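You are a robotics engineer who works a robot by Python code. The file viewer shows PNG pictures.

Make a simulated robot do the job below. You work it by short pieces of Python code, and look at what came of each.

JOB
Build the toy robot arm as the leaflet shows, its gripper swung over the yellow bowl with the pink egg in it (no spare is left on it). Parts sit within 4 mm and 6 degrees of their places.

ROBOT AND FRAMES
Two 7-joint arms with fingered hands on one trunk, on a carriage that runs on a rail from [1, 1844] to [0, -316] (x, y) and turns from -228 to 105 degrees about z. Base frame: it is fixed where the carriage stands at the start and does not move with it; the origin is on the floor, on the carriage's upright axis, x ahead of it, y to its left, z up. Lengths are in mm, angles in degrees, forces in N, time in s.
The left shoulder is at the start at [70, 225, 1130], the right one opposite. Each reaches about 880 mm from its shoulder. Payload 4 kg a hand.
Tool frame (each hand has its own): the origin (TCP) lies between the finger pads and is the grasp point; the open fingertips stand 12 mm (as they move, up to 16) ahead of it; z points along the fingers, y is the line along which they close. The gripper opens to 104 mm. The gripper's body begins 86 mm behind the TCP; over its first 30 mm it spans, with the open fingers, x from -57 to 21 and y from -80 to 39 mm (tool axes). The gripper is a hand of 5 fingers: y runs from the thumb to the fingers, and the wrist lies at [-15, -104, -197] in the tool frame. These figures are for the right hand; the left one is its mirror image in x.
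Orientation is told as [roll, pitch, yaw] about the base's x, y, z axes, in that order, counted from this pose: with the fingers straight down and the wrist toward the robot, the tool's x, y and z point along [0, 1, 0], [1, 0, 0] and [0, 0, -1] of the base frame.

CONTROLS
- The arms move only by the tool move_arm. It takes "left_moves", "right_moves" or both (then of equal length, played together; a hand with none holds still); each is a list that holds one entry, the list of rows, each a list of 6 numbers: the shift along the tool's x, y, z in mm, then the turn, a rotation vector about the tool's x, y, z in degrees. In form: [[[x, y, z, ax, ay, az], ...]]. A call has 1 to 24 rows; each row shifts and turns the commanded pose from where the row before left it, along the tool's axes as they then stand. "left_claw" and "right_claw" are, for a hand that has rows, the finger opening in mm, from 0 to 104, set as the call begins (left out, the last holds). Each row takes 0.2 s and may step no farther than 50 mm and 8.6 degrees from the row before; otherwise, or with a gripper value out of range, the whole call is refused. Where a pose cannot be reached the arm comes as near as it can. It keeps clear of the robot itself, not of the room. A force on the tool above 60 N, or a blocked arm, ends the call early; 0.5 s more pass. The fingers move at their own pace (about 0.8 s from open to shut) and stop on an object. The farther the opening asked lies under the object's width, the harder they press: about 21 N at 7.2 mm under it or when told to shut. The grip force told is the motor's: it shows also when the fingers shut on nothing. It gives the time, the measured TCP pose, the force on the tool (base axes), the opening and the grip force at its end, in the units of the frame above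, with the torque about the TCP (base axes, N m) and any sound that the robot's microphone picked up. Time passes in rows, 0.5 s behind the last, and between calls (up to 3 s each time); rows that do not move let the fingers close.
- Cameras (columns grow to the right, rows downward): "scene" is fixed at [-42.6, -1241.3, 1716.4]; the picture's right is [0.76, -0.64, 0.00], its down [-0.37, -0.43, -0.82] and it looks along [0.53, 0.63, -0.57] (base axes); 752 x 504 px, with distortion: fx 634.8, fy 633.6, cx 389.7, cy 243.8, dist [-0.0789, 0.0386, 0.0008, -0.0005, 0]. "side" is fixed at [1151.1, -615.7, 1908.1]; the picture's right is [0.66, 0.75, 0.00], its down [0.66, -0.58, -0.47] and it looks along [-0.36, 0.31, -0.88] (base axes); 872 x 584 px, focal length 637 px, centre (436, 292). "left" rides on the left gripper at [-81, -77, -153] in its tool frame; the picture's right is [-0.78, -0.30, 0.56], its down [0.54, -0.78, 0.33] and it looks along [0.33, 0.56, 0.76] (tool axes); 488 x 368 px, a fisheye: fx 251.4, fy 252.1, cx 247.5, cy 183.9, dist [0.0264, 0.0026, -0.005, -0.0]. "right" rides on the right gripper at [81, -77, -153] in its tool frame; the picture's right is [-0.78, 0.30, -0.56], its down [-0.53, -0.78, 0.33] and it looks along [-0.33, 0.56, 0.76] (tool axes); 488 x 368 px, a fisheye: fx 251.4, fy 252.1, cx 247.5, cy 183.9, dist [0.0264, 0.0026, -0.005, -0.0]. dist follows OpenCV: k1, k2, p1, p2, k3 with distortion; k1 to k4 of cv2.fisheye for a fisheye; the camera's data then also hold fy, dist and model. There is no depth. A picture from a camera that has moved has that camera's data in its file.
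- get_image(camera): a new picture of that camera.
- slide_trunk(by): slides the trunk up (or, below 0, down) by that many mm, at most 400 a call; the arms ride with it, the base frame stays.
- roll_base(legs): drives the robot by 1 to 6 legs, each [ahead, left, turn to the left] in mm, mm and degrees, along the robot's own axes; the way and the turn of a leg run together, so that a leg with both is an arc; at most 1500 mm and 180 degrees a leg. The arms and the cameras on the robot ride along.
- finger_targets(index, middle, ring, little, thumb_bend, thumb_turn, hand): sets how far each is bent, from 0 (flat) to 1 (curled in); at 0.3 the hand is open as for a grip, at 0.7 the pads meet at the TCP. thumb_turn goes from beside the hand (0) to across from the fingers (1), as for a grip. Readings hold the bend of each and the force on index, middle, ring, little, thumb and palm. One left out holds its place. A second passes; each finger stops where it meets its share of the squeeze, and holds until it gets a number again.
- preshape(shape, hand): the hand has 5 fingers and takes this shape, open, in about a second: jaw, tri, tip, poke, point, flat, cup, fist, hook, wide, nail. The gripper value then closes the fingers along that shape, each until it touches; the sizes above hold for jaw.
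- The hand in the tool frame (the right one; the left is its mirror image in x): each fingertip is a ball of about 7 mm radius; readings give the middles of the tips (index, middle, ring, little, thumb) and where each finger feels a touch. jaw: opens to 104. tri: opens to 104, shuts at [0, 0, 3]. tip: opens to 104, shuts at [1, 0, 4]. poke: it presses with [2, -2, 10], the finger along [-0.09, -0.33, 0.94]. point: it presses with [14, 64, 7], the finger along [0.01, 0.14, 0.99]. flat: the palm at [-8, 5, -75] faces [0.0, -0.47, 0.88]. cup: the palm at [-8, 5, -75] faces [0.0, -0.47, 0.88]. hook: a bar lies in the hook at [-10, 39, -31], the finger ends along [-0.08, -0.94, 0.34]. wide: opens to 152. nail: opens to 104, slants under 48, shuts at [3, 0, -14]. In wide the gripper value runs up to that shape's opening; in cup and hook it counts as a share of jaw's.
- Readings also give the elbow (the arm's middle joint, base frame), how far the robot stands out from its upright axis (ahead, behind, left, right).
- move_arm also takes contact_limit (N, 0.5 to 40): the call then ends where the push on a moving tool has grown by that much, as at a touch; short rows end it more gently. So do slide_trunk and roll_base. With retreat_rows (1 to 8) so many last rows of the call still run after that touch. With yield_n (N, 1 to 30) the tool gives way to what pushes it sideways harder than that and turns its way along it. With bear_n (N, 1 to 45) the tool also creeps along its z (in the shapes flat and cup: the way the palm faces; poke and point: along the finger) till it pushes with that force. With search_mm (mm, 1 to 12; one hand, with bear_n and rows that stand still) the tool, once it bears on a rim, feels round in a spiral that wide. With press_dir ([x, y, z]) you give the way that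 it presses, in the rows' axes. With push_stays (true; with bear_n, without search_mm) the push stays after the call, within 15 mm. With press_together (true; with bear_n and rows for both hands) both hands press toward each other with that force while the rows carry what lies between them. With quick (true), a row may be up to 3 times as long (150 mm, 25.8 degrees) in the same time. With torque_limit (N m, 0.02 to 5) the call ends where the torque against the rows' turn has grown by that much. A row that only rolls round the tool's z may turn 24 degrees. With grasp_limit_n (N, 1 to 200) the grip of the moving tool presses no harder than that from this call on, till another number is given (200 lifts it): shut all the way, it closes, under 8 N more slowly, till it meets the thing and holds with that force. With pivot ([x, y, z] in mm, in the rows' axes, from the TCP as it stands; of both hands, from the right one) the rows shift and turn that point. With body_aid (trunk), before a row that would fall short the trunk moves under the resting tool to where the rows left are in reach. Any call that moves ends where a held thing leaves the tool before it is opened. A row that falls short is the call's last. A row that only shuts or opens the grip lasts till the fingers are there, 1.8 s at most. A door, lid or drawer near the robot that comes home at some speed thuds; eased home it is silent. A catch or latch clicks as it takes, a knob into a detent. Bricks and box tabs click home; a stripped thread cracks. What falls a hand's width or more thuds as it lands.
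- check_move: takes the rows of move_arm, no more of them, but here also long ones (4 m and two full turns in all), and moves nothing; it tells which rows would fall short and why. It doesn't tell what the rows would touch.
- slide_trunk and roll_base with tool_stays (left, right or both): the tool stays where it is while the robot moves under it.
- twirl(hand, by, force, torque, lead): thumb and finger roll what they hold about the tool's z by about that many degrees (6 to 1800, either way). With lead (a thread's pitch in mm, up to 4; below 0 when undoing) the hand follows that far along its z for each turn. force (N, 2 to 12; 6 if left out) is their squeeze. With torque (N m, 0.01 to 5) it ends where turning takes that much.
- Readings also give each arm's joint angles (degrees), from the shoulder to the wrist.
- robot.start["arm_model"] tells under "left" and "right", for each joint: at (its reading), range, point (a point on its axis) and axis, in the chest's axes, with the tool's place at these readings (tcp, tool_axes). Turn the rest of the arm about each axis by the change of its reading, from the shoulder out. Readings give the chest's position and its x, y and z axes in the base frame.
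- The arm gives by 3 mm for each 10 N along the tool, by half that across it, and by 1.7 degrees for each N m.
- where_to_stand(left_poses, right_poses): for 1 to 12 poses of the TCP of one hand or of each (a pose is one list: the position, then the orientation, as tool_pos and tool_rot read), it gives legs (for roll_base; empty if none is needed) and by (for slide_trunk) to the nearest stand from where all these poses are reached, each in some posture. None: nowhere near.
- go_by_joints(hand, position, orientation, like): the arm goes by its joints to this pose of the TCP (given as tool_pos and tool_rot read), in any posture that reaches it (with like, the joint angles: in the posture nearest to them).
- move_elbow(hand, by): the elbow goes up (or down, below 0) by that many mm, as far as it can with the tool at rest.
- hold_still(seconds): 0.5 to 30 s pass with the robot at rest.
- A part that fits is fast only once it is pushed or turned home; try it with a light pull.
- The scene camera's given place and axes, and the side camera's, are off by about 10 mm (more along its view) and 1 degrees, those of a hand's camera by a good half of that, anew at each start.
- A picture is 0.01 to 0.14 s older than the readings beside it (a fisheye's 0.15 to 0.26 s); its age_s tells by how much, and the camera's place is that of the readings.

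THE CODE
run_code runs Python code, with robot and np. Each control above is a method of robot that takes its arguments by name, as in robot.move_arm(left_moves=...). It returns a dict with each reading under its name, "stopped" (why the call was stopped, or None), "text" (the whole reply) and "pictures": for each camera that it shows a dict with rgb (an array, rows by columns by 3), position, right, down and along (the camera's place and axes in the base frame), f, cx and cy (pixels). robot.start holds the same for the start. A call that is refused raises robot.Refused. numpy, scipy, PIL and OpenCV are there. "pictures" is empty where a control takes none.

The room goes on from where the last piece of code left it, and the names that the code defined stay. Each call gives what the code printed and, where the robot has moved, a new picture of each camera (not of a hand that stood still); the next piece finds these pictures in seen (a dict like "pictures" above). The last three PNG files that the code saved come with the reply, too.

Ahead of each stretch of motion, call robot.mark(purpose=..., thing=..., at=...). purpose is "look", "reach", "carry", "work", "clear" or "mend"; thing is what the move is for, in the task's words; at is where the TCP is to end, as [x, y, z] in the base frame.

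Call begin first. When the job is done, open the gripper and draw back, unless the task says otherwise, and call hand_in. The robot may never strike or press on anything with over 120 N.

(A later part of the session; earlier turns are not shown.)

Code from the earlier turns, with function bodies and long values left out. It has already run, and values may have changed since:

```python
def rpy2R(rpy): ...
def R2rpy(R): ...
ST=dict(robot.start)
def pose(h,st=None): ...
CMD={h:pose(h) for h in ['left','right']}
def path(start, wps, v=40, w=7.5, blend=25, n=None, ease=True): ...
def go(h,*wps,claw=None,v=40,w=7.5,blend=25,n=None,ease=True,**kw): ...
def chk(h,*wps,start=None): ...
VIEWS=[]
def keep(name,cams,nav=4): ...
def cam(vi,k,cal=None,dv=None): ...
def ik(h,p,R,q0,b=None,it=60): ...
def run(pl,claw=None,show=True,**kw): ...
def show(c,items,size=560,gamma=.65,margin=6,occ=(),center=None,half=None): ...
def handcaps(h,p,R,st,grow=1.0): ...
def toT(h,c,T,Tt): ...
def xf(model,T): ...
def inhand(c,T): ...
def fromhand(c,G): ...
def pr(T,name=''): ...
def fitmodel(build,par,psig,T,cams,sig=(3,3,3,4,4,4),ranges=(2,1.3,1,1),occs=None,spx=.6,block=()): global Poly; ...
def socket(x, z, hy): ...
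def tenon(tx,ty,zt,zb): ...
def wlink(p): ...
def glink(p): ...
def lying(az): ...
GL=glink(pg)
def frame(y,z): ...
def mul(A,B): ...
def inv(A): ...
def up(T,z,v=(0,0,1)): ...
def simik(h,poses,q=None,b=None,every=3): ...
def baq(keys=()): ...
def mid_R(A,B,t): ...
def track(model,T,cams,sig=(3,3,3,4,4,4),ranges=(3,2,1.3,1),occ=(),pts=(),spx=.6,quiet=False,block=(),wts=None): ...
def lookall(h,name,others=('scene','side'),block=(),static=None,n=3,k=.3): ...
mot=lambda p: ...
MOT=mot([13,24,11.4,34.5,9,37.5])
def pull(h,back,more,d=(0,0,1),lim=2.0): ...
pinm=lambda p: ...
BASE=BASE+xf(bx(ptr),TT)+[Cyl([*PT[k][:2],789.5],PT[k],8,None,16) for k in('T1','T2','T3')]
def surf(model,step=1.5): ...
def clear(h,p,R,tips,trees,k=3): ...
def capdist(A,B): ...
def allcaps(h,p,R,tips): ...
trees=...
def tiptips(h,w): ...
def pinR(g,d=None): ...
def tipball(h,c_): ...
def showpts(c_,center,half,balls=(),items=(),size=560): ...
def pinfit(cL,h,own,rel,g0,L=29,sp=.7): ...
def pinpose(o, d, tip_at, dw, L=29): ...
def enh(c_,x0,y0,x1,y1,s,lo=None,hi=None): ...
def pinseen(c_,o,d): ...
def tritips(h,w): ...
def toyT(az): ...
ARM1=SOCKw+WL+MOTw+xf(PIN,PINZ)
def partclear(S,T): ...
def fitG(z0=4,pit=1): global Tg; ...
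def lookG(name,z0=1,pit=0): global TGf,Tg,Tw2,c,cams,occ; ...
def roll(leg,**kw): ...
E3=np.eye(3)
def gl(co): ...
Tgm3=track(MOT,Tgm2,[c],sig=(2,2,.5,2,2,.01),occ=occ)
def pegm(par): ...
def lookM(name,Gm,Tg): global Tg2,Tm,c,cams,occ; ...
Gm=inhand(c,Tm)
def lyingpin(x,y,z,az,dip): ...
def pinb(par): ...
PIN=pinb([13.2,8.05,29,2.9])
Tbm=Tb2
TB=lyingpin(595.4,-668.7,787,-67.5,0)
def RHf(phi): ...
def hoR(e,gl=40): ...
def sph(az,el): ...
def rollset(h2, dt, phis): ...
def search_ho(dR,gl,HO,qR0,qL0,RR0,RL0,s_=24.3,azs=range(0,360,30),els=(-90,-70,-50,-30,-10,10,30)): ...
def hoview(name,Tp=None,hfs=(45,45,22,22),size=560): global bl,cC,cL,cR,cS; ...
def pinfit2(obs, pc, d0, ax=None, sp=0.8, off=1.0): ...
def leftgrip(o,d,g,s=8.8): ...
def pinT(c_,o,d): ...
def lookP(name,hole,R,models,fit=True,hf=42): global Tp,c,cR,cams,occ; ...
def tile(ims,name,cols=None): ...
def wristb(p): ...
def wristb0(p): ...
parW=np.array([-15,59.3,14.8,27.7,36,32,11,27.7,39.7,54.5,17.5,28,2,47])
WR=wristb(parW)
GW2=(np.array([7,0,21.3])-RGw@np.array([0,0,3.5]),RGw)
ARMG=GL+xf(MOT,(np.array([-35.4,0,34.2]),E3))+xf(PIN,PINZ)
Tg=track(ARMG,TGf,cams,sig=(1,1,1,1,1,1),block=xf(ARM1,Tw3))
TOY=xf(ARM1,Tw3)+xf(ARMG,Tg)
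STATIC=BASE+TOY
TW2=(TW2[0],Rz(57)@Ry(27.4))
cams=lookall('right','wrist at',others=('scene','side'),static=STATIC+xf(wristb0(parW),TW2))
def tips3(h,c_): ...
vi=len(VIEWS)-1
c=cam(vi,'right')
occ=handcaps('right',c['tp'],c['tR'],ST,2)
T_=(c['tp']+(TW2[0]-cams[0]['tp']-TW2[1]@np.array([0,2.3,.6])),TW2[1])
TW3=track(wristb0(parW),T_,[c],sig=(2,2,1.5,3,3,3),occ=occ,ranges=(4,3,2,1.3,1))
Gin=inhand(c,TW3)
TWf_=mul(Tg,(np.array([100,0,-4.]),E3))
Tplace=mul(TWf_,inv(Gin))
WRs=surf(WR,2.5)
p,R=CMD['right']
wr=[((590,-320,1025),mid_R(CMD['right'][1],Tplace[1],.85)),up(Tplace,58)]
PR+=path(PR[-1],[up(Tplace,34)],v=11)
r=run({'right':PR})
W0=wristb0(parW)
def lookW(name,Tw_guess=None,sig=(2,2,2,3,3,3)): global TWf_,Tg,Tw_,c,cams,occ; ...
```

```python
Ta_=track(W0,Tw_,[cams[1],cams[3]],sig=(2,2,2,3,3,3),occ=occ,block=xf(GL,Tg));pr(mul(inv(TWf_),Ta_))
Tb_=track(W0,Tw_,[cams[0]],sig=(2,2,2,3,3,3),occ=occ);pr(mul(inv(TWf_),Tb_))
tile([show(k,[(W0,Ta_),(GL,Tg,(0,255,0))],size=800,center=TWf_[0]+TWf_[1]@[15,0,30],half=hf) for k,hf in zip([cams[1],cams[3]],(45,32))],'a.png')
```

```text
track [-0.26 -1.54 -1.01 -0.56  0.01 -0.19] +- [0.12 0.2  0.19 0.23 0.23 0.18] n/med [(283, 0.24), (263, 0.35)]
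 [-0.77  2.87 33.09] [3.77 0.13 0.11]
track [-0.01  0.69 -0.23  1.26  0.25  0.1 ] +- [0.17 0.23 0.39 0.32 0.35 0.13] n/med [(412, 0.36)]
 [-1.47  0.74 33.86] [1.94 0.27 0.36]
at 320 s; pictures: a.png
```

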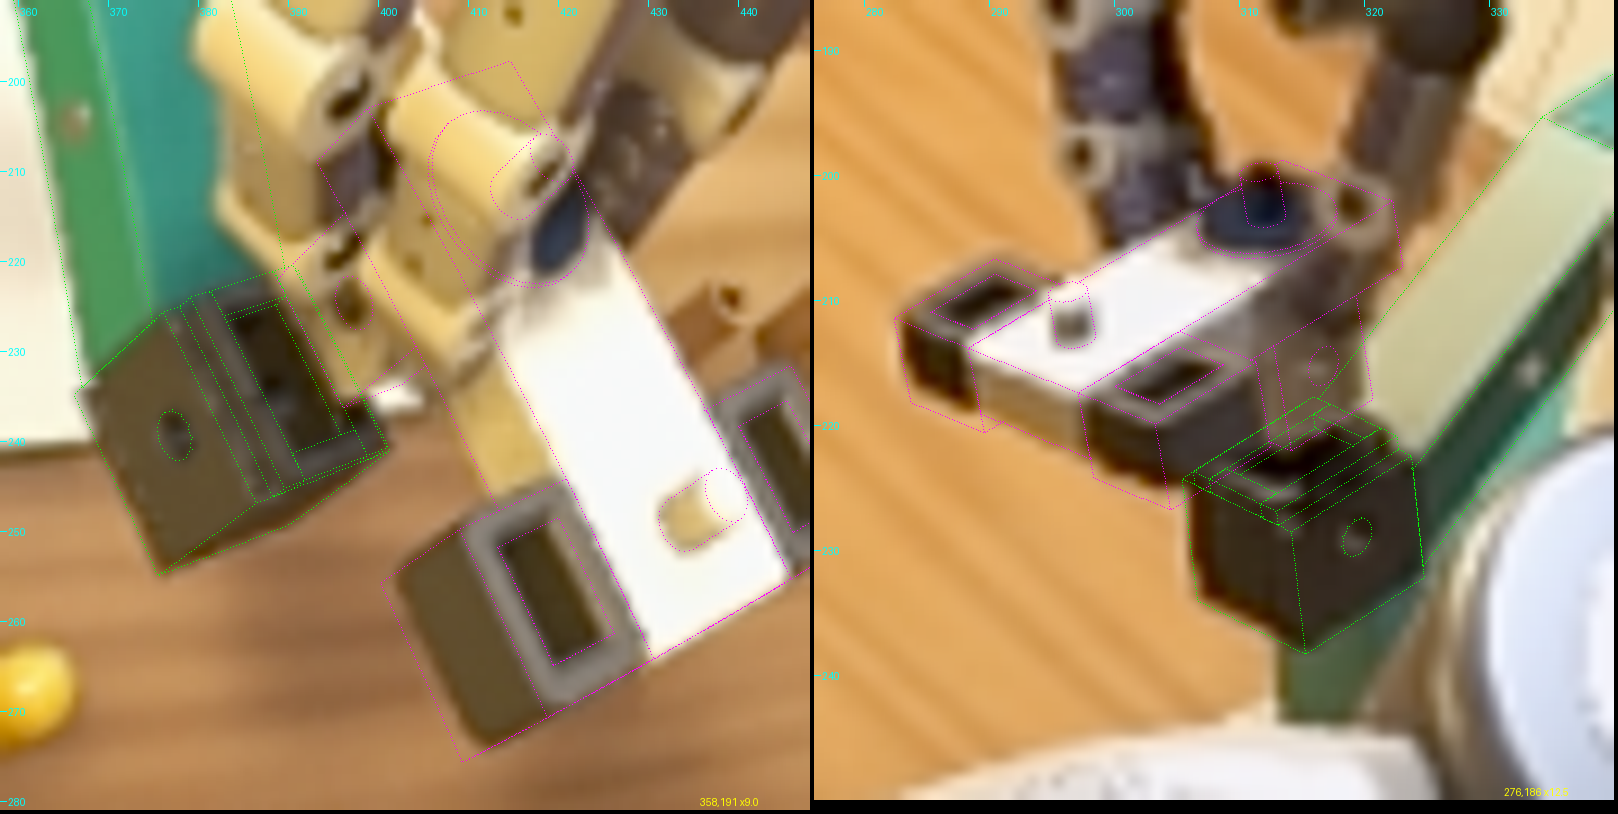

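```python
parW[6]=14.6;W0=wristb0(parW)
pw_,Ta_=fitmodel(wristb0,parW,[.4]*14,Ta_,[cams[1],cams[3]],sig=(2,2,2,3,3,3),occs=[occ,occ],block=xf(GL,Tg));pr(mul(inv(TWf_),Ta_))
Ta_=track(W0,Ta_,[cams[1],cams[3]],sig=(2,2,2,3,3,3),occ=occ,block=xf(GL,Tg));pr(mul(inv(TWf_),Ta_))
Tb_=track(W0,Tw_,[cams[0]],sig=(2,2,2,3,3,3),occ=occ);pr(mul(inv(TWf_),Tb_))
WR=wristb(parW)
tile([show(k,[(W0,Ta_),(GL,Tg,(0,255,0))],size=800,center=TWf_[0]+TWf_[1]@[15,0,30],half=hf) for k,hf in zip([cams[1],cams[3]],(45,32))],'a.png')
```

```text
par [-14.92  59.62  14.8   27.76  35.47  32.19  14.29  27.71  39.36  54.81  18.04  28.06   1.82  47.23] +- [0.4  0.2  0.3  0.22 0.24 0.2  0.29 0.23 0.28 0.23 0.24 0.21 0.23 0.23] median px 0.24
 [ 562.7  -236.92  982.1 ] [   4.03    1.43 -168.61]
 [-1.09  2.83 33.  ] [3.61 0.24 0.14]
track [-0.23 -0.11  0.08 -0.18 -0.02 -0.01] +- [0.14 0.21 0.19 0.23 0.25 0.21] n/med [(259, 0.26), (262, 0.31)]
 [-0.84  2.89 33.09] [3.78 0.22 0.13]
track [-0.32 -0.1   0.29  0.03  1.22  0.53] +- [0.16 0.23 0.36 0.31 0.33 0.12] n/med [(406, 0.31)]
 [-1.03  1.46 34.39] [ 2.94 -0.93  0.83]
at 320 s; pictures: a.png
```

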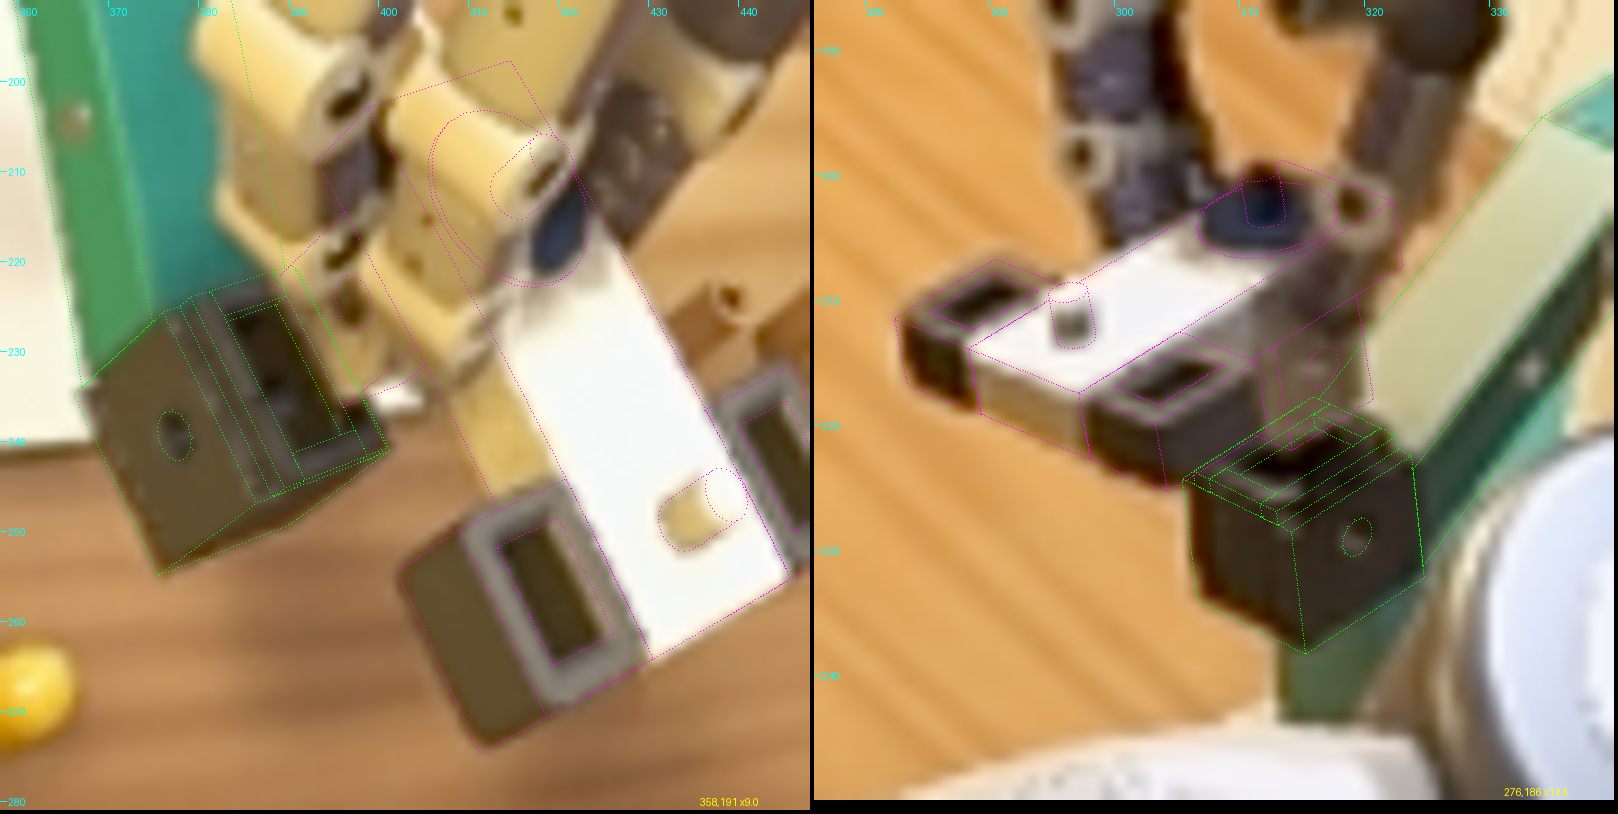

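```python
def lookW(name,Tguess,sig=(1.5,1.5,1.5,2,2,2)):
    global cams,c,occ,Tw_,Tg,TWf_
    cams=lookall('right',name,others=('left','side','scene'),block=xf(WR,Tguess));c=cams[0]
    occ=handcaps('right',c['tp'],c['tR'],ST,2)+handcaps('left',*pose('left'),ST,4);ks=[cams[1],cams[3]]
    Tw_=track(W0,Tguess,ks,sig=sig,occ=occ,block=xf(GL,Tg),ranges=(3,2,1.3,1,1))
    Tg=track(GL,Tg,ks,sig=(.5,.5,.5,.5,.5,.6),occ=occ,block=xf(WR,Tw_));pr(Tg)
    TWf_=mul(Tg,(np.array([100,0,-4.]),E3));rel=mul(inv(TWf_),Tw_);pr(rel)
    tile([show(k,[(W0,Tw_),(GL,Tg,(0,255,0))],size=700,center=TWf_[0]+TWf_[1]@[15,0,20],half=hf) for k,hf in zip(ks,(42,30))],'a.png')
Tgs=track(GL,Tg,[cams[1],cams[3]],sig=(.5,.5,.5,.5,.5,.6),occ=occ,block=xf(WR,Ta_));TWf_=mul(Tgs,(np.array([100,0,-4.]),E3));pr(mul(inv(TWf_),Ta_))
zu=TWf_[1][:,2];Tt=up(TWf_,27.5,zu)
tg=toT('right',c,Ta_,Tt)
r=go('right',tg,n=3,contact_limit=2.5)
lookW('wrist over2',Tt)
```

```text
track [-0.06 -0.19  0.12 -0.84  0.06 -0.16] +- [0.11 0.18 0.14 0.28 0.14 0.13] n/med [(338, 0.34), (227, 0.3)]
 [-0.83  3.37 32.54] [2.97 0.45 0.27]
t 320.7 right [554.0, -233.1, 1002.3] [18.3, -0.6, 102.1] F [0.1, 0.9, -0.7] M [-0.02, -0.01, 0.07] w 20.6 gf 21.0 ff [10.1, 9.7, 0.0, 0.1, 19.9, 0.0]
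reloc2 [-0.15 -0.7  -0.45 -0.03 -0.11  0.1 ] n 428 scores [47, 47, 45, 45, 44]
reloc2 [-0.15 -0.91 -1.35  0.17  0.09  0.02] n 786 scores [383, 382, 381, 381, 381]
seen-cmd [-0.68 -0.92  0.08]
track [-1.58  0.26 -0.92  0.09 -0.13  0.16] +- [0.13 0.19 0.19 0.22 0.23 0.21] n/med [(249, 0.26), (272, 0.28)]
track [-0.03 -0.28 -0.04 -0.54  0.16 -0.18] +- [0.12 0.18 0.13 0.29 0.14 0.14] n/med [(302, 0.33), (246, 0.26)]
 [ 659.74 -215.24  955.1 ] [   0.93    0.93 -168.92]
 [ 1.54 -0.75 26.7 ] [0.24 0.2  0.18]
at 321 s; pictures: scene, right, side, a.png
```

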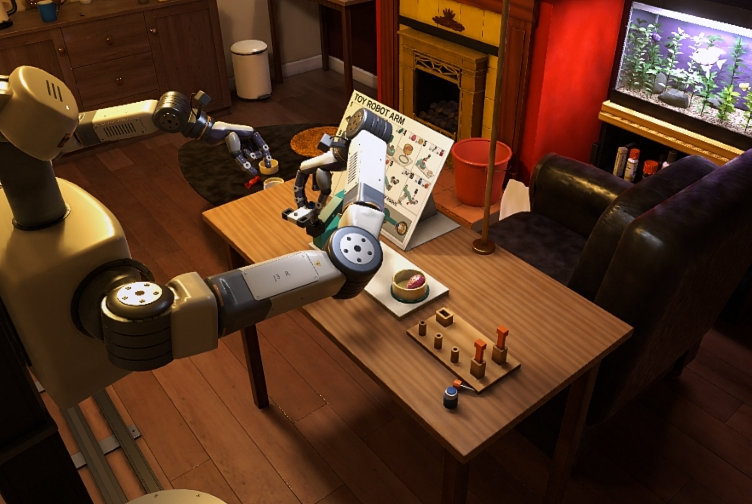

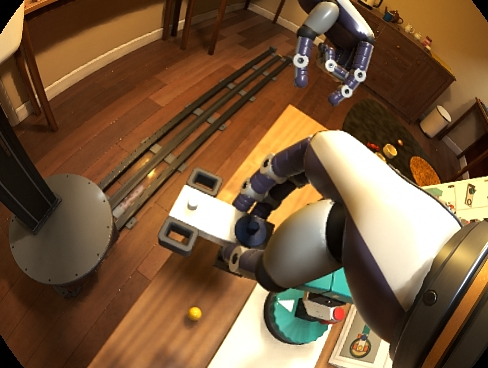

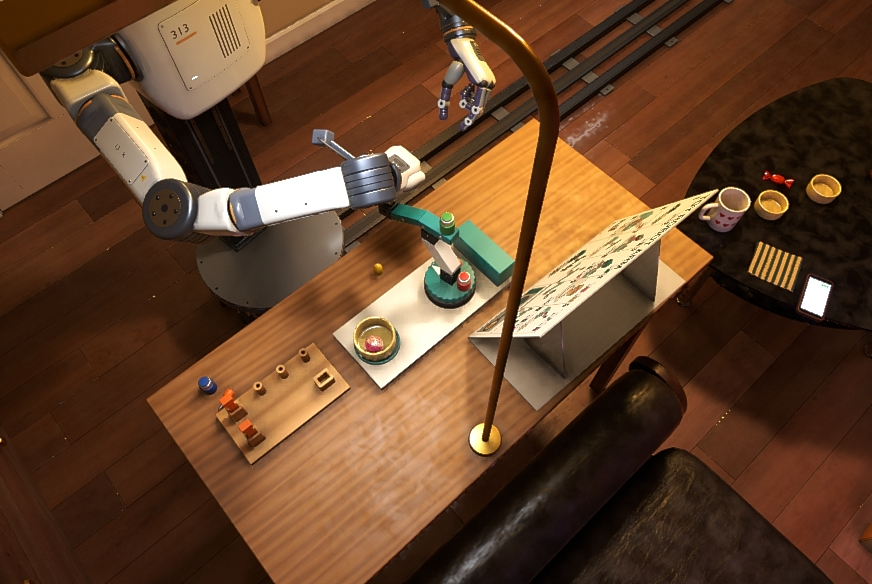

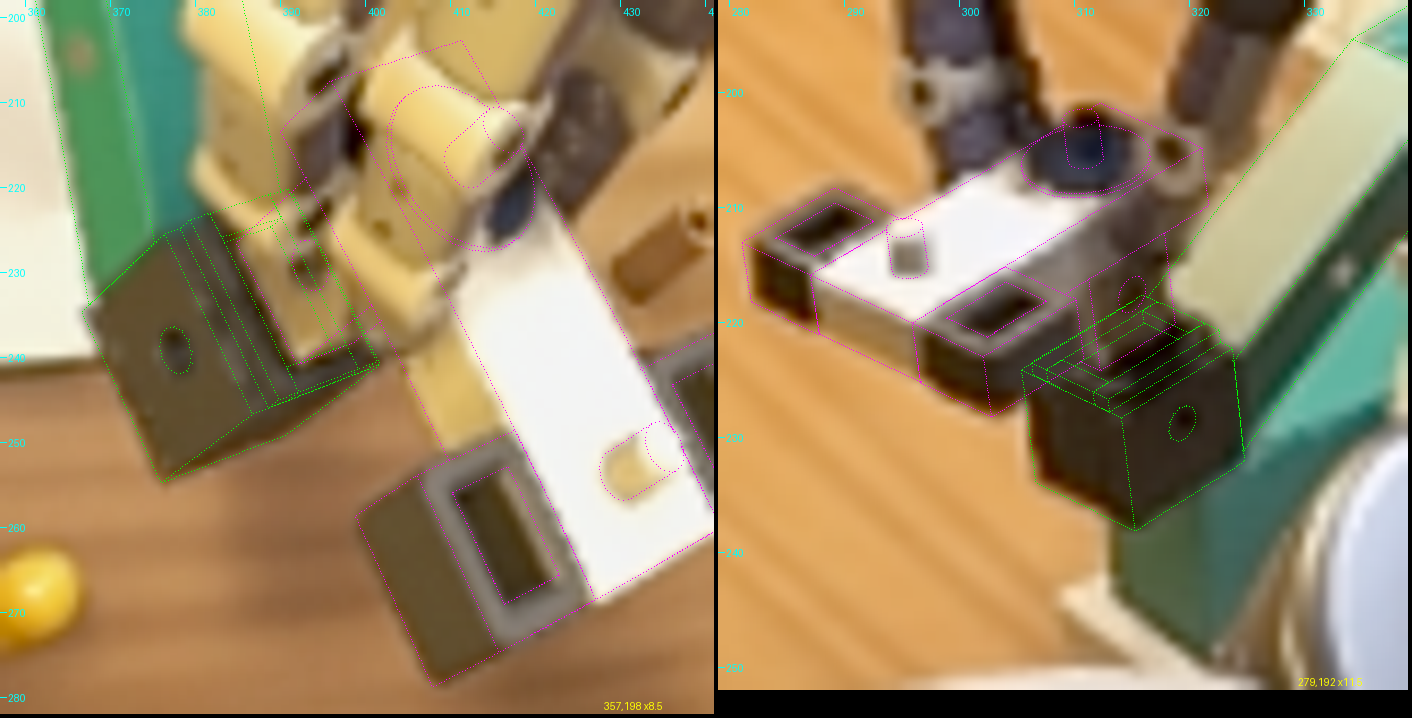

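```python
import inspect, time
zu=TWf_[1][:,2]
tg=toT('right',c,Tw_,up(TWf_,26,zu))
print(tg[0]-CMD['right'][0], ST['right_force'] if 'right_force' in ST else [k for k in ST])
for B in WR: print(type(B).__name__, B.V.min(0), B.V.max(0))
for B in GL: print('GL',type(B).__name__, B.V.min(0), B.V.max(0))
```

```text
[ 1.77 -0.53 -0.64] ['stopped', 'text', 'time', 'left_tool_pos', 'left_tool_rot', 'left_ft_force', 'left_moment', 'left_grip_width', 'left_gripper_force', 'left_shape', 'left_bend', 'left_finger forces', 'left_fingertips', 'left_joint angles', 'left_elbow', 'right_tool_pos', 'right_tool_rot', 'right_ft_force', 'right_moment', 'right_grip_width', 'right_gripper_force', 'right_shape', 'right_bend', 'right_finger forces', 'right_fingertips', 'right_joint angles', 'right_elbow', 'trunk travel left (down, up)', 'robot x, y, heading', 'stands out', 'chest position', 'chest axes', 'pictures', 'arm_model', "left joints allow a turn about the tool's z of", 'left_mean force', 'left_touch', 'right_mean force', 'stopped in row 7 (left hand)', 'stopped in row 6 (left hand)', 'stopped in row 4 (left hand)', 'stopped in row 5 (left hand)', 'the left tool went since the first touch', 'stopped in row 2 (left hand)', 'heard', 'stopped in row 9 (left hand)', 'right hand out of reach, approached as far as the arm can', "right joints allow a turn about the tool's z of", 'right_touch', 'stopped in row 5 (right hand)', 'stopped in row 3 (right hand)', 'stopped in row 4 (right hand)', 'stopped in row 8 (left hand)', 'stopped in row 7 (right hand)', 'stopped in row 6 (right hand)', 'stopped in row 12 (left hand)']
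Poly [-15.  -13.5  14.8] [59.3 13.5 27.7]
Poly [-10.   -5.9 -10.5] [10.   5.9 15.1]
Poly [-10.   -5.9 -13. ] [ 10.    5.9 -10.5]
Poly [-3.6 -6.1 -3.6] [3.6 6.1 3.6]
Poly [36.  13.5 14.6] [39.7 32.  27.7]
Poly [54.5 13.5 14.6] [59.3 32.  27.7]
Poly [39.7 13.5 14.6] [54.5 17.5 27.7]
Poly [39.7 28.  14.6] [54.5 32.  27.7]
Poly [ 36.  -32.   14.6] [ 39.7 -13.5  27.7]
Poly [ 54.5 -32.   14.6] [ 59.3 -13.5  27.7]
Poly [ 39.7 -17.5  14.6] [ 54.5 -13.5  27.7]
Poly [ 39.7 -32.   14.6] [ 54.5 -28.   27.7]
Poly [-10.  -12.   27.7] [14.  12.  28.7]
Poly [-1.3 -3.3 28.7] [ 5.3  3.3 37.7]
Poly [43.7 -3.3 27.7] [50.3  3.3 36.7]
GL Poly [-51.  -13.5  15.1] [21.  13.5 33.2]
GL Poly [ 21.  -13.5 -18.4] [85.2 13.5 33.2]
GL Poly [-10.   -5.9 -10.5] [10.   5.9 15.1]
GL Poly [-10.   -5.9 -13. ] [ 10.    5.9 -10.5]
GL Poly [-3.6 -6.1 -3.6] [3.6 6.1 3.6]
GL Poly [ 85.2 -13.5 -20.8] [114.8  13.5   5.2]
GL Poly [85.2  6.3  5.2] [114.8  10.3   8.1]
GL Poly [ 85.2 -10.3   5.2] [114.8  -6.3   8.1]
GL Poly [85.2 -6.3  5.2] [89.25  6.3   8.1 ]
GL Poly [110.75  -6.3    5.2 ] [114.8   6.3   8.1]
GL Poly [ 96.4 -13.7  -7.6] [103.6  13.7  -0.4]
GL Poly [-47.4 -12.   33.2] [-23.4  12.   34.2]
GL Poly [-38.7  -3.3  34.2] [-32.1   3.3  43.2]
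at 321 s; pictures: none, as the robot has not moved
```

```python
robot.mark(purpose='work',thing='wrist part',at=list(map(float,tg[0]-26*zu)))
f0=np.array(ST['right_ft_force']);print('f0',f0)
r=run({'right':[up(tg,.3,zu),tg]+[up(tg,-z,zu) for z in (1.5,3,5,7.5,10,12)]},contact_limit=3)
Tgs=up(TWf_,14,zu)
lookW('wr in 12',Tgs)
```

```text
f0 [ 0.1  0.9 -0.7]
t 322.9 right [555.7, -232.8, 989.4] [18.4, -0.9, 101.9] F [-0.8, -0.1, -0.6] M [0.01, 0.04, -0.02] w 20.5 gf 21.1 ff [10.2, 10.0, 0.0, 0.1, 20.3, 0.0]
reloc2 [ 0.13 -0.7  -0.01 -0.04 -0.02  0.07] n 417 scores [26, 18, 15, 15, 15]
reloc2 [-0.65 -1.43 -0.32  0.22  0.19  0.09] n 737 scores [359, 359, 358, 358, 358]
seen-cmd [-0.7  -0.44  0.39]
track [-0.21 -0.22 -0.26  0.11  0.48 -0.19] +- [0.15 0.23 0.23 0.25 0.29 0.21] n/med [(270, 0.3), (252, 0.3)]
track [-0.16 -0.09  0.27 -0.53 -0.6  -0.52] +- [0.12 0.17 0.12 0.28 0.14 0.13] n/med [(262, 0.28), (235, 0.27)]
 [ 659.57 -215.32  955.37] [   1.57    1.42 -169.43]
 [-0.01  1.13 14.3 ] [-0.85 -0.93  0.34]
at 323 s; pictures: scene, right, side, a.png
```

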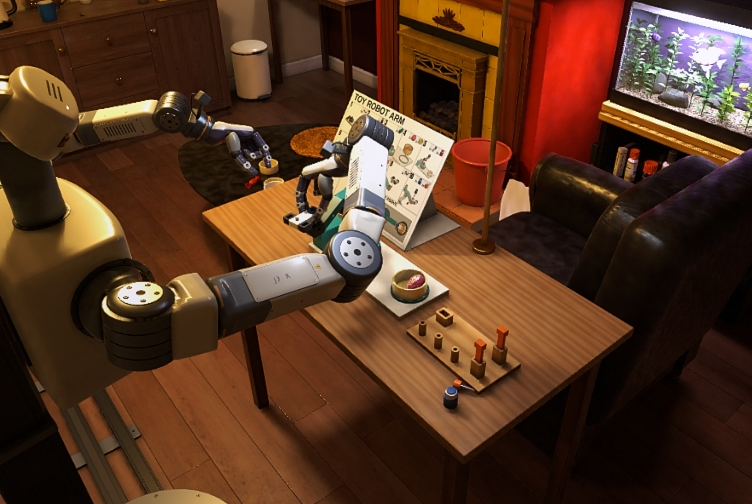

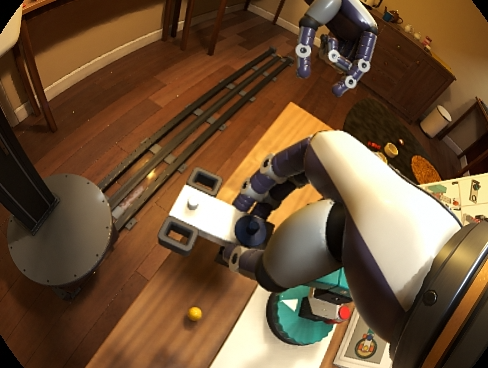

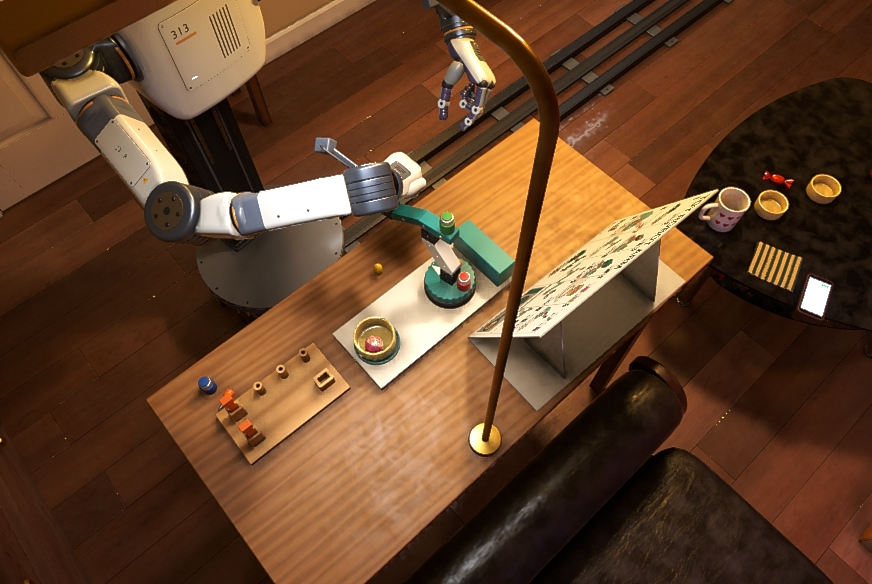

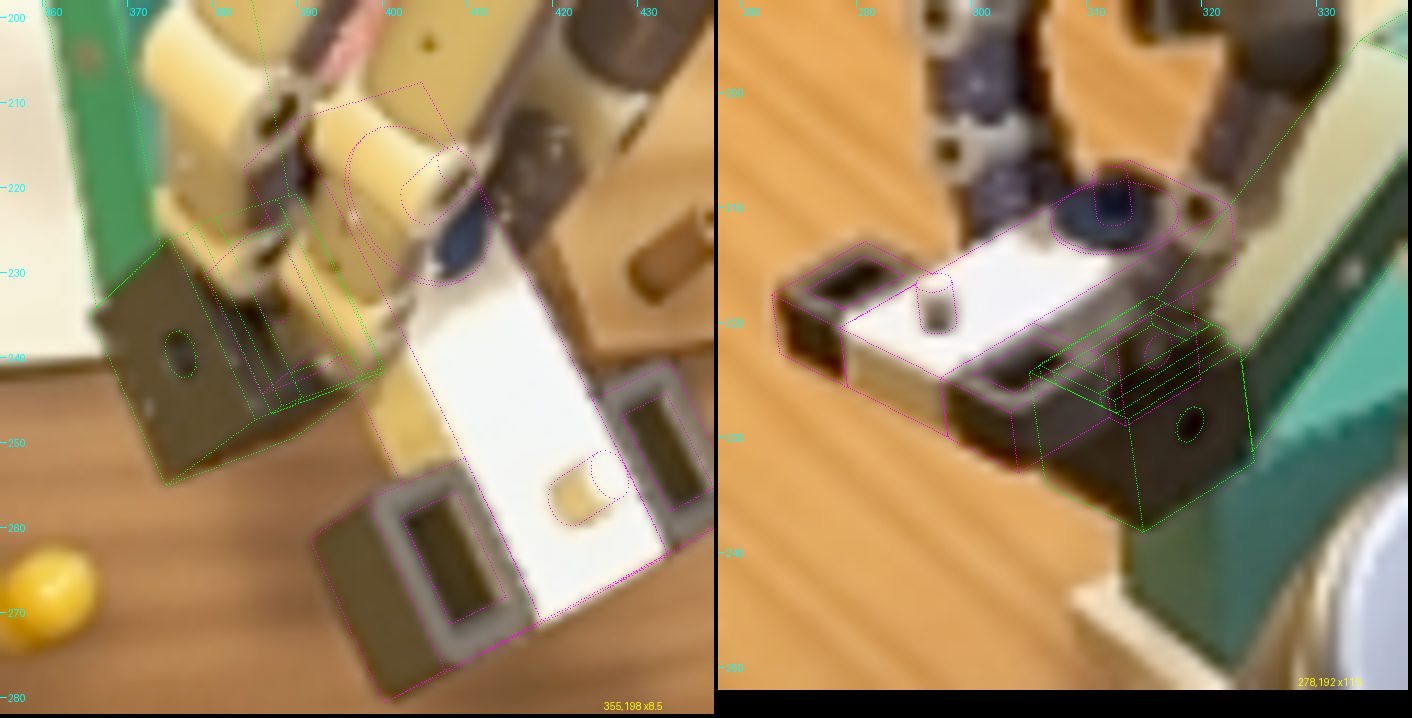

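```python
t0=CMD['right']
r=run({'right':[up(t0,-z,zu) for z in (3,6,9,11.5,13,14.3,15.3,16.3,17)]},contact_limit=3.5)
print(CMD['right'][0]-t0[0], pose('right')[0]-t0[0])
lookW('wr seated',TWf_)
```

```text
t 324.8 right [555.7, -233.8, 975.1] [18.4, -1.0, 101.9] F [-2.3, -0.7, 2.6] M [-0.01, -0.02, 0.01] w 20.4 gf 21.1 ff [10.0, 10.4, 0.0, 0.0, 20.4, 0.1]
[  0.32  -0.22 -17.  ] [ -0.95  -0.01 -14.17]
reloc2 [ 1.19  0.32 -0.57  0.01 -0.04  0.05] n 413 scores [33, 33, 30, 30, 30]
reloc2 [-0.07 -1.49 -0.79  0.25  0.14  0.07] n 703 scores [342, 342, 341, 340, 340]
seen-cmd [-0.58  0.22  2.01]
track [ 0.01 -1.36  0.06  0.21 -0.78  0.48] +- [0.18 0.26 0.26 0.28 0.33 0.24] n/med [(223, 0.28), (240, 0.31)]
track [-0.22 -0.09 -0.14 -0.29 -0.58  0.07] +- [0.14 0.19 0.15 0.3  0.18 0.16] n/med [(189, 0.24), (163, 0.23)]
 [ 659.36 -215.41  955.23] [   1.96    1.93 -169.35]
 [0.04 1.16 1.06] [-0.47  0.31  0.39]
at 325 s; pictures: scene, right, side, a.png
```

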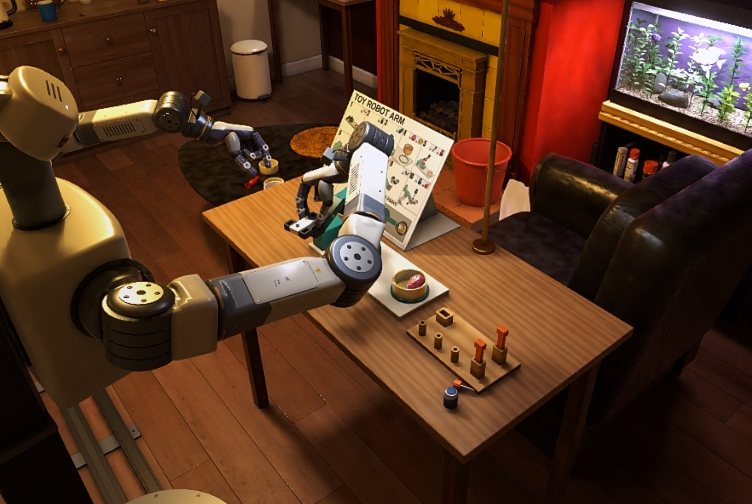

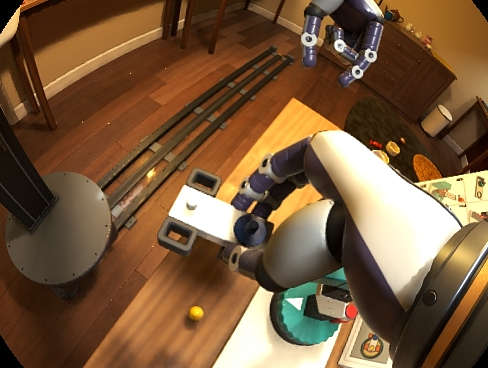

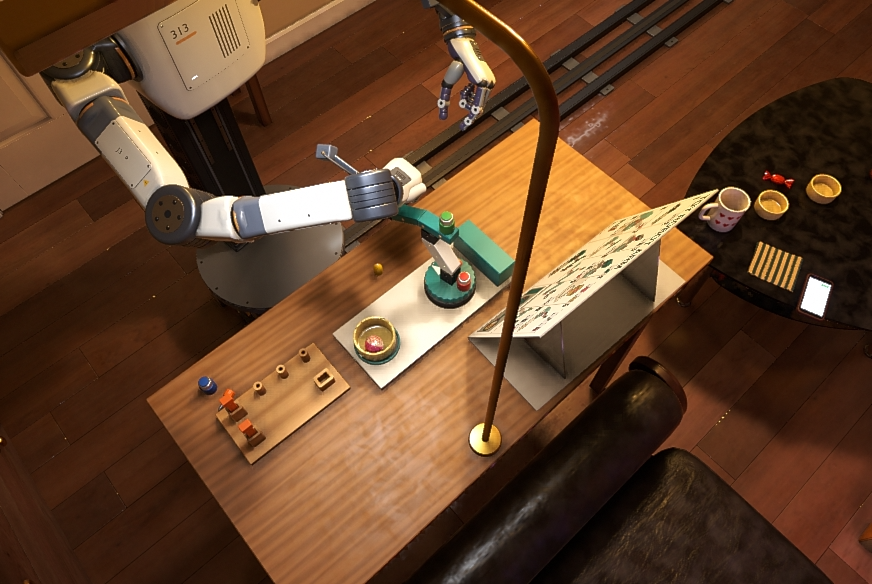

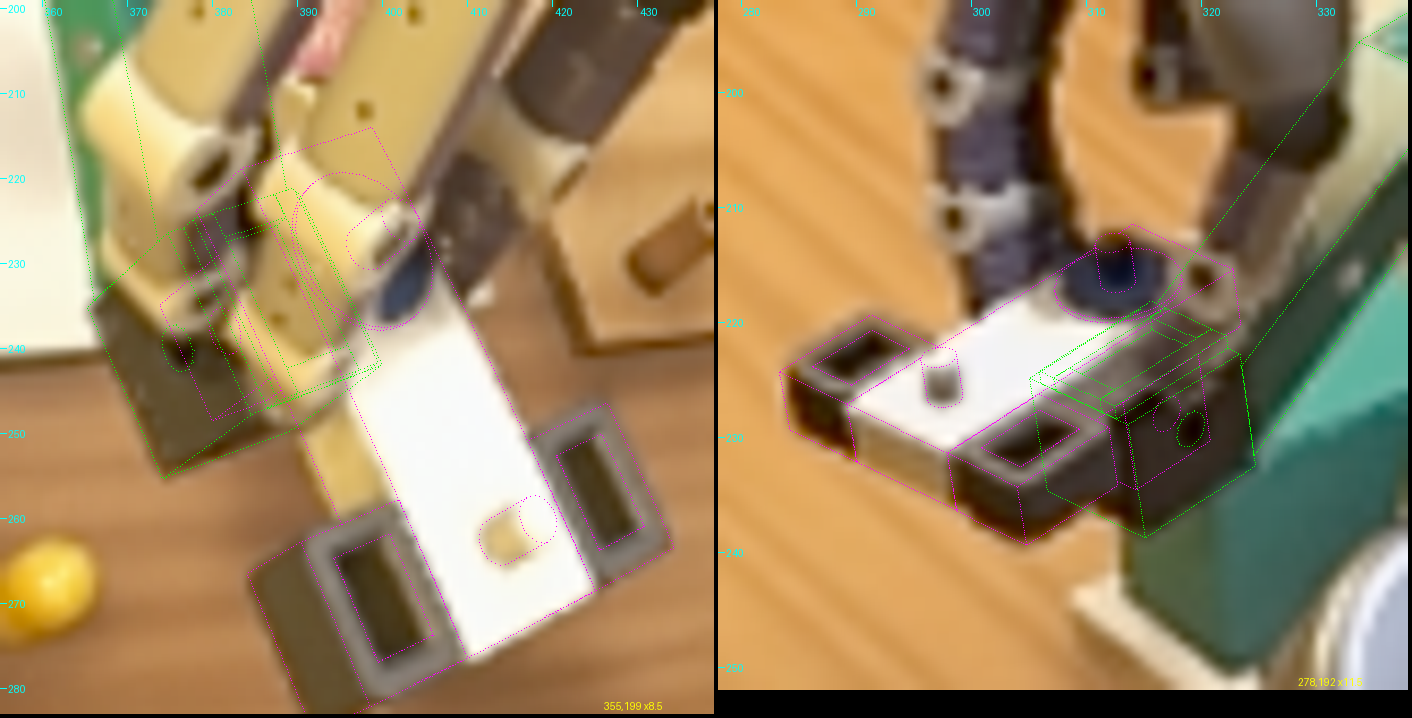

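```python
for B in MOT: print(B.V.min(0),B.V.max(0))
print('Gm',Gm[0],R2rpy(Gm[1]) if False else Gm[1]); pr(Tbm); pr(Tgm3);pr(TB)
cS,cC=cams[2],cams[3]
Tb0=(np.array([553,-683,779.]),Tbm[1])
Tbm2=track(MOT,Tb0,[cS,cC],sig=(3,3,.01,.01,.01,.01))
pr(Tbm2)
tile([show(k,[(MOT,Tbm2),(PIN,TB,(0,255,0))],center=Tbm2[0]+[15,5,10],half=26,size=700) for k in (cS,cC)],'a.png')
```

```text
[-13. -13.   0.] [13. 13. 24.]
[-11.4 -11.4  24. ] [11.4 11.4 34.5]
[-9.  -9.  34.5] [ 9.   9.  37.5]
Gm [-0.27 -0.1  19.29] [[-0.14  0.99 -0.04]
 [ 0.99  0.14 -0.  ]
 [ 0.   -0.04 -1.  ]]
 [ 552.76 -678.14  779.13] [-0.08  0.03 -0.  ]
 [ 639.61 -751.08  778.79] [-2.37  1.44 -0.03]
 [ 595.4 -668.7  787. ] [67.5 90.   0. ]
track [ 1.33 -0.68 -0.   -0.    0.    0.  ] +- [0.15 0.13 0.01 0.01 0.01 0.01] n/med [(110, 0.29), (114, 0.3)]
 [ 554.33 -683.68  779.  ] [-0.08  0.03 -0.  ]
at 325 s; pictures: a.png
```

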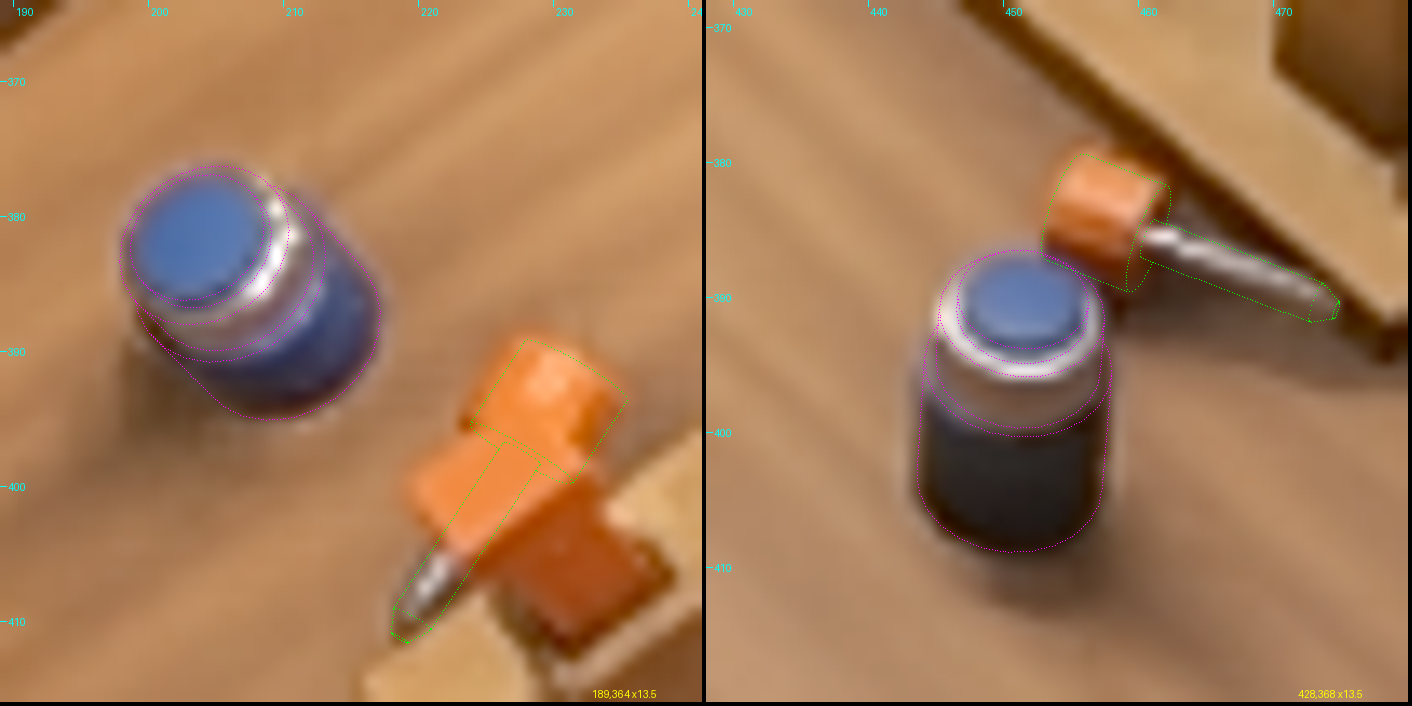

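```python
from scipy.spatial import cKDTree
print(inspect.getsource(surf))
TWs=mul(Tg,(np.array([100,0,-4.]),E3))
tr2={'pin':cKDTree(surf(xf(PIN,TB))),'fing':trees['fing'],'base':trees['base']}
toyW=ARM1 if False else None
print(type(TOY),len(TOY),len(STATIC),len(BASE))
tr3={'toy':cKDTree(surf(TOY+xf(WR,TWs)))}
pegb=mul(TWs,(np.array([2,0,28.7]),E3))
q0=np.array(ST['right_joint angles']);print(q0)
for yaw in (-20,0,20,60,75,90,105):
    R=rpy2R([0,0,yaw]);p=Tbm2[0]+[0,0,19.5]
    q,e,_=ik('right',p,R,q0,None,it=60)
    print(yaw,'pick',np.round(q),round(e,1),clear('right',p,R,tritips('right',44),tr2,2))
    p=pegb[0]+[0,0,19.5]
    q,e,_=ik('right',p,R,q0,None,it=60)
    print('     place',np.round(q),round(e,1),clear('right',p,R,tritips('right',24),tr3,3))
print([ (j['range']) for j in robot.start['arm_model']['right']['joints']] if 'joints' in robot.start['arm_model']['right'] else robot.start['arm_model']['right'].keys())
```

```text
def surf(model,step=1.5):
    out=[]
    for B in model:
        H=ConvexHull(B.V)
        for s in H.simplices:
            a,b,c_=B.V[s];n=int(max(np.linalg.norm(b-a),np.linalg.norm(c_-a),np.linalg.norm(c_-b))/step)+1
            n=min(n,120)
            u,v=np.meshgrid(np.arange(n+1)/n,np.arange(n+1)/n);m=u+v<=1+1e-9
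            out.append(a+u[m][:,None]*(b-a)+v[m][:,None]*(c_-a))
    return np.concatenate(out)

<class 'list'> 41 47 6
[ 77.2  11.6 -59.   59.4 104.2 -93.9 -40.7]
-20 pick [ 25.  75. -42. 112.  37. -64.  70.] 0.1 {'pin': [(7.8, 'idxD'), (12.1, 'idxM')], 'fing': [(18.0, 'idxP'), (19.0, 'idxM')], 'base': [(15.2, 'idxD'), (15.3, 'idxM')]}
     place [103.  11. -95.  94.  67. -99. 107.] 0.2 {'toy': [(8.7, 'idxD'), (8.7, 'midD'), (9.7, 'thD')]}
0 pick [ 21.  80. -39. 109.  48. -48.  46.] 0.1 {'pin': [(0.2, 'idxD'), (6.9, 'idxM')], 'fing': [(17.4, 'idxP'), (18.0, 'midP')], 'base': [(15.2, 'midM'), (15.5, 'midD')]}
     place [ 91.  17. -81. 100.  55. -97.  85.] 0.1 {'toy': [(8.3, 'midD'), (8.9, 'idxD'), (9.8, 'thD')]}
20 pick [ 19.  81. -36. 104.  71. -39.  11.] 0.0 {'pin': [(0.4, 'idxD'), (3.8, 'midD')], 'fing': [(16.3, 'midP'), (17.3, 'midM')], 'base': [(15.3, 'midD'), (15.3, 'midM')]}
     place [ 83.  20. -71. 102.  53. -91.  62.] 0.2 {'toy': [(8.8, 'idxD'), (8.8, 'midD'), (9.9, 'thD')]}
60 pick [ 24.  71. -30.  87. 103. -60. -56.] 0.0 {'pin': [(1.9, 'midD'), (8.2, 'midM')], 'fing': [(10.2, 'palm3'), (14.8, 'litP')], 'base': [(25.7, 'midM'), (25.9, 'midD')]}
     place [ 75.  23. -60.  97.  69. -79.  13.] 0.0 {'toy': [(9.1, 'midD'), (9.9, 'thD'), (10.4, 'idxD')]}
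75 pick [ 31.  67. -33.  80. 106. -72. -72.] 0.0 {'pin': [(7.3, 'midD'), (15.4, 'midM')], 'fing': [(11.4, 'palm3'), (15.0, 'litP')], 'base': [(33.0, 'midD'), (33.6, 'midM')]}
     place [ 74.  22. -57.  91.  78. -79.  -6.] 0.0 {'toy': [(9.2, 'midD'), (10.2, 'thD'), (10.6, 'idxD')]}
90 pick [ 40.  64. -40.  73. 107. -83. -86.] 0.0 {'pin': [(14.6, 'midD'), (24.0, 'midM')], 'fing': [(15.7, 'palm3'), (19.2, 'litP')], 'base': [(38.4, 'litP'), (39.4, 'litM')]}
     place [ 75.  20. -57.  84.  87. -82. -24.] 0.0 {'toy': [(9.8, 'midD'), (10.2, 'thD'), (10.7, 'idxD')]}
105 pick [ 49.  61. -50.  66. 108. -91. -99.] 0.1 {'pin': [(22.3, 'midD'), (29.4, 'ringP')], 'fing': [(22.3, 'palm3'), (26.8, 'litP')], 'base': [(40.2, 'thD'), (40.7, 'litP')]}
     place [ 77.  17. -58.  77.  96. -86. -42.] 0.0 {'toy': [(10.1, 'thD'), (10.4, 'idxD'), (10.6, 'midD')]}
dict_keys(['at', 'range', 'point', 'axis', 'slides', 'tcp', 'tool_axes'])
at 325 s; pictures: none, as the robot has not moved
```

```python
print(robot.start['arm_model']['right']['range'])
pk=(Tbm2[0]+[0,0,19.5],rpy2R([0,0,88]))
t0=CMD['right']
w1=up(t0,52);w2=(np.array([552,-330,1030.]),mid_R(t0[1],pk[1],.3) if len(inspect.signature(mid_R).parameters)>2 else t0[1]);w3=(pk[0]+[0,20,110],pk[1]);w4=up(pk,45)
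print(chk('right',w1,w2,w3,w4))
simik('right',path(t0,[w1,w2,w3,w4]),every=4)
```

```text
[[-66.0, 170.0], [-23.0, 147.0], [-147.0, 147.0], [2.0, 144.0], [-164.0, 164.0], [-115.0, 115.0], [-172.0, 172.0]]
every row is in reach
right fingertips at the last pose, as now bent (base frame): [[544.0, -665.0, 839.0], [563.0, -665.0, 839.0], [579.0, -688.0, 908.0], [590.0, -689.0, 913.0], [552.0, -702.0, 840.0]]
[ 557. -234.  996.] [ 81.  12. -62.  59. 108. -93. -40.] e 0 elbow [ 436. -542. 1091.] wrist [ 654. -323. 1176.]
[ 552. -356. 1020.] [ 84.  35. -66.  80. 115. -89. -38.] e 0 elbow [ 407. -672. 1111.] wrist [ 620. -453. 1210.]
[ 553. -499.  968.] [ 77.  56. -66.  88. 115. -85. -51.] e 0 elbow [ 333. -773. 1097.] wrist [ 595. -601. 1163.]
[ 554. -642.  916.] [ 67.  71. -63.  83. 117. -82. -71.] e 0 elbow [ 260. -827. 1094.] wrist [ 570. -746. 1114.]
[ 554. -684.  843.] [ 57.  71. -62.  77. 118. -78. -83.] e 0 elbow [ 249. -829. 1074.] wrist [ 566. -789. 1041.]
at 325 s; pictures: scene, side
```

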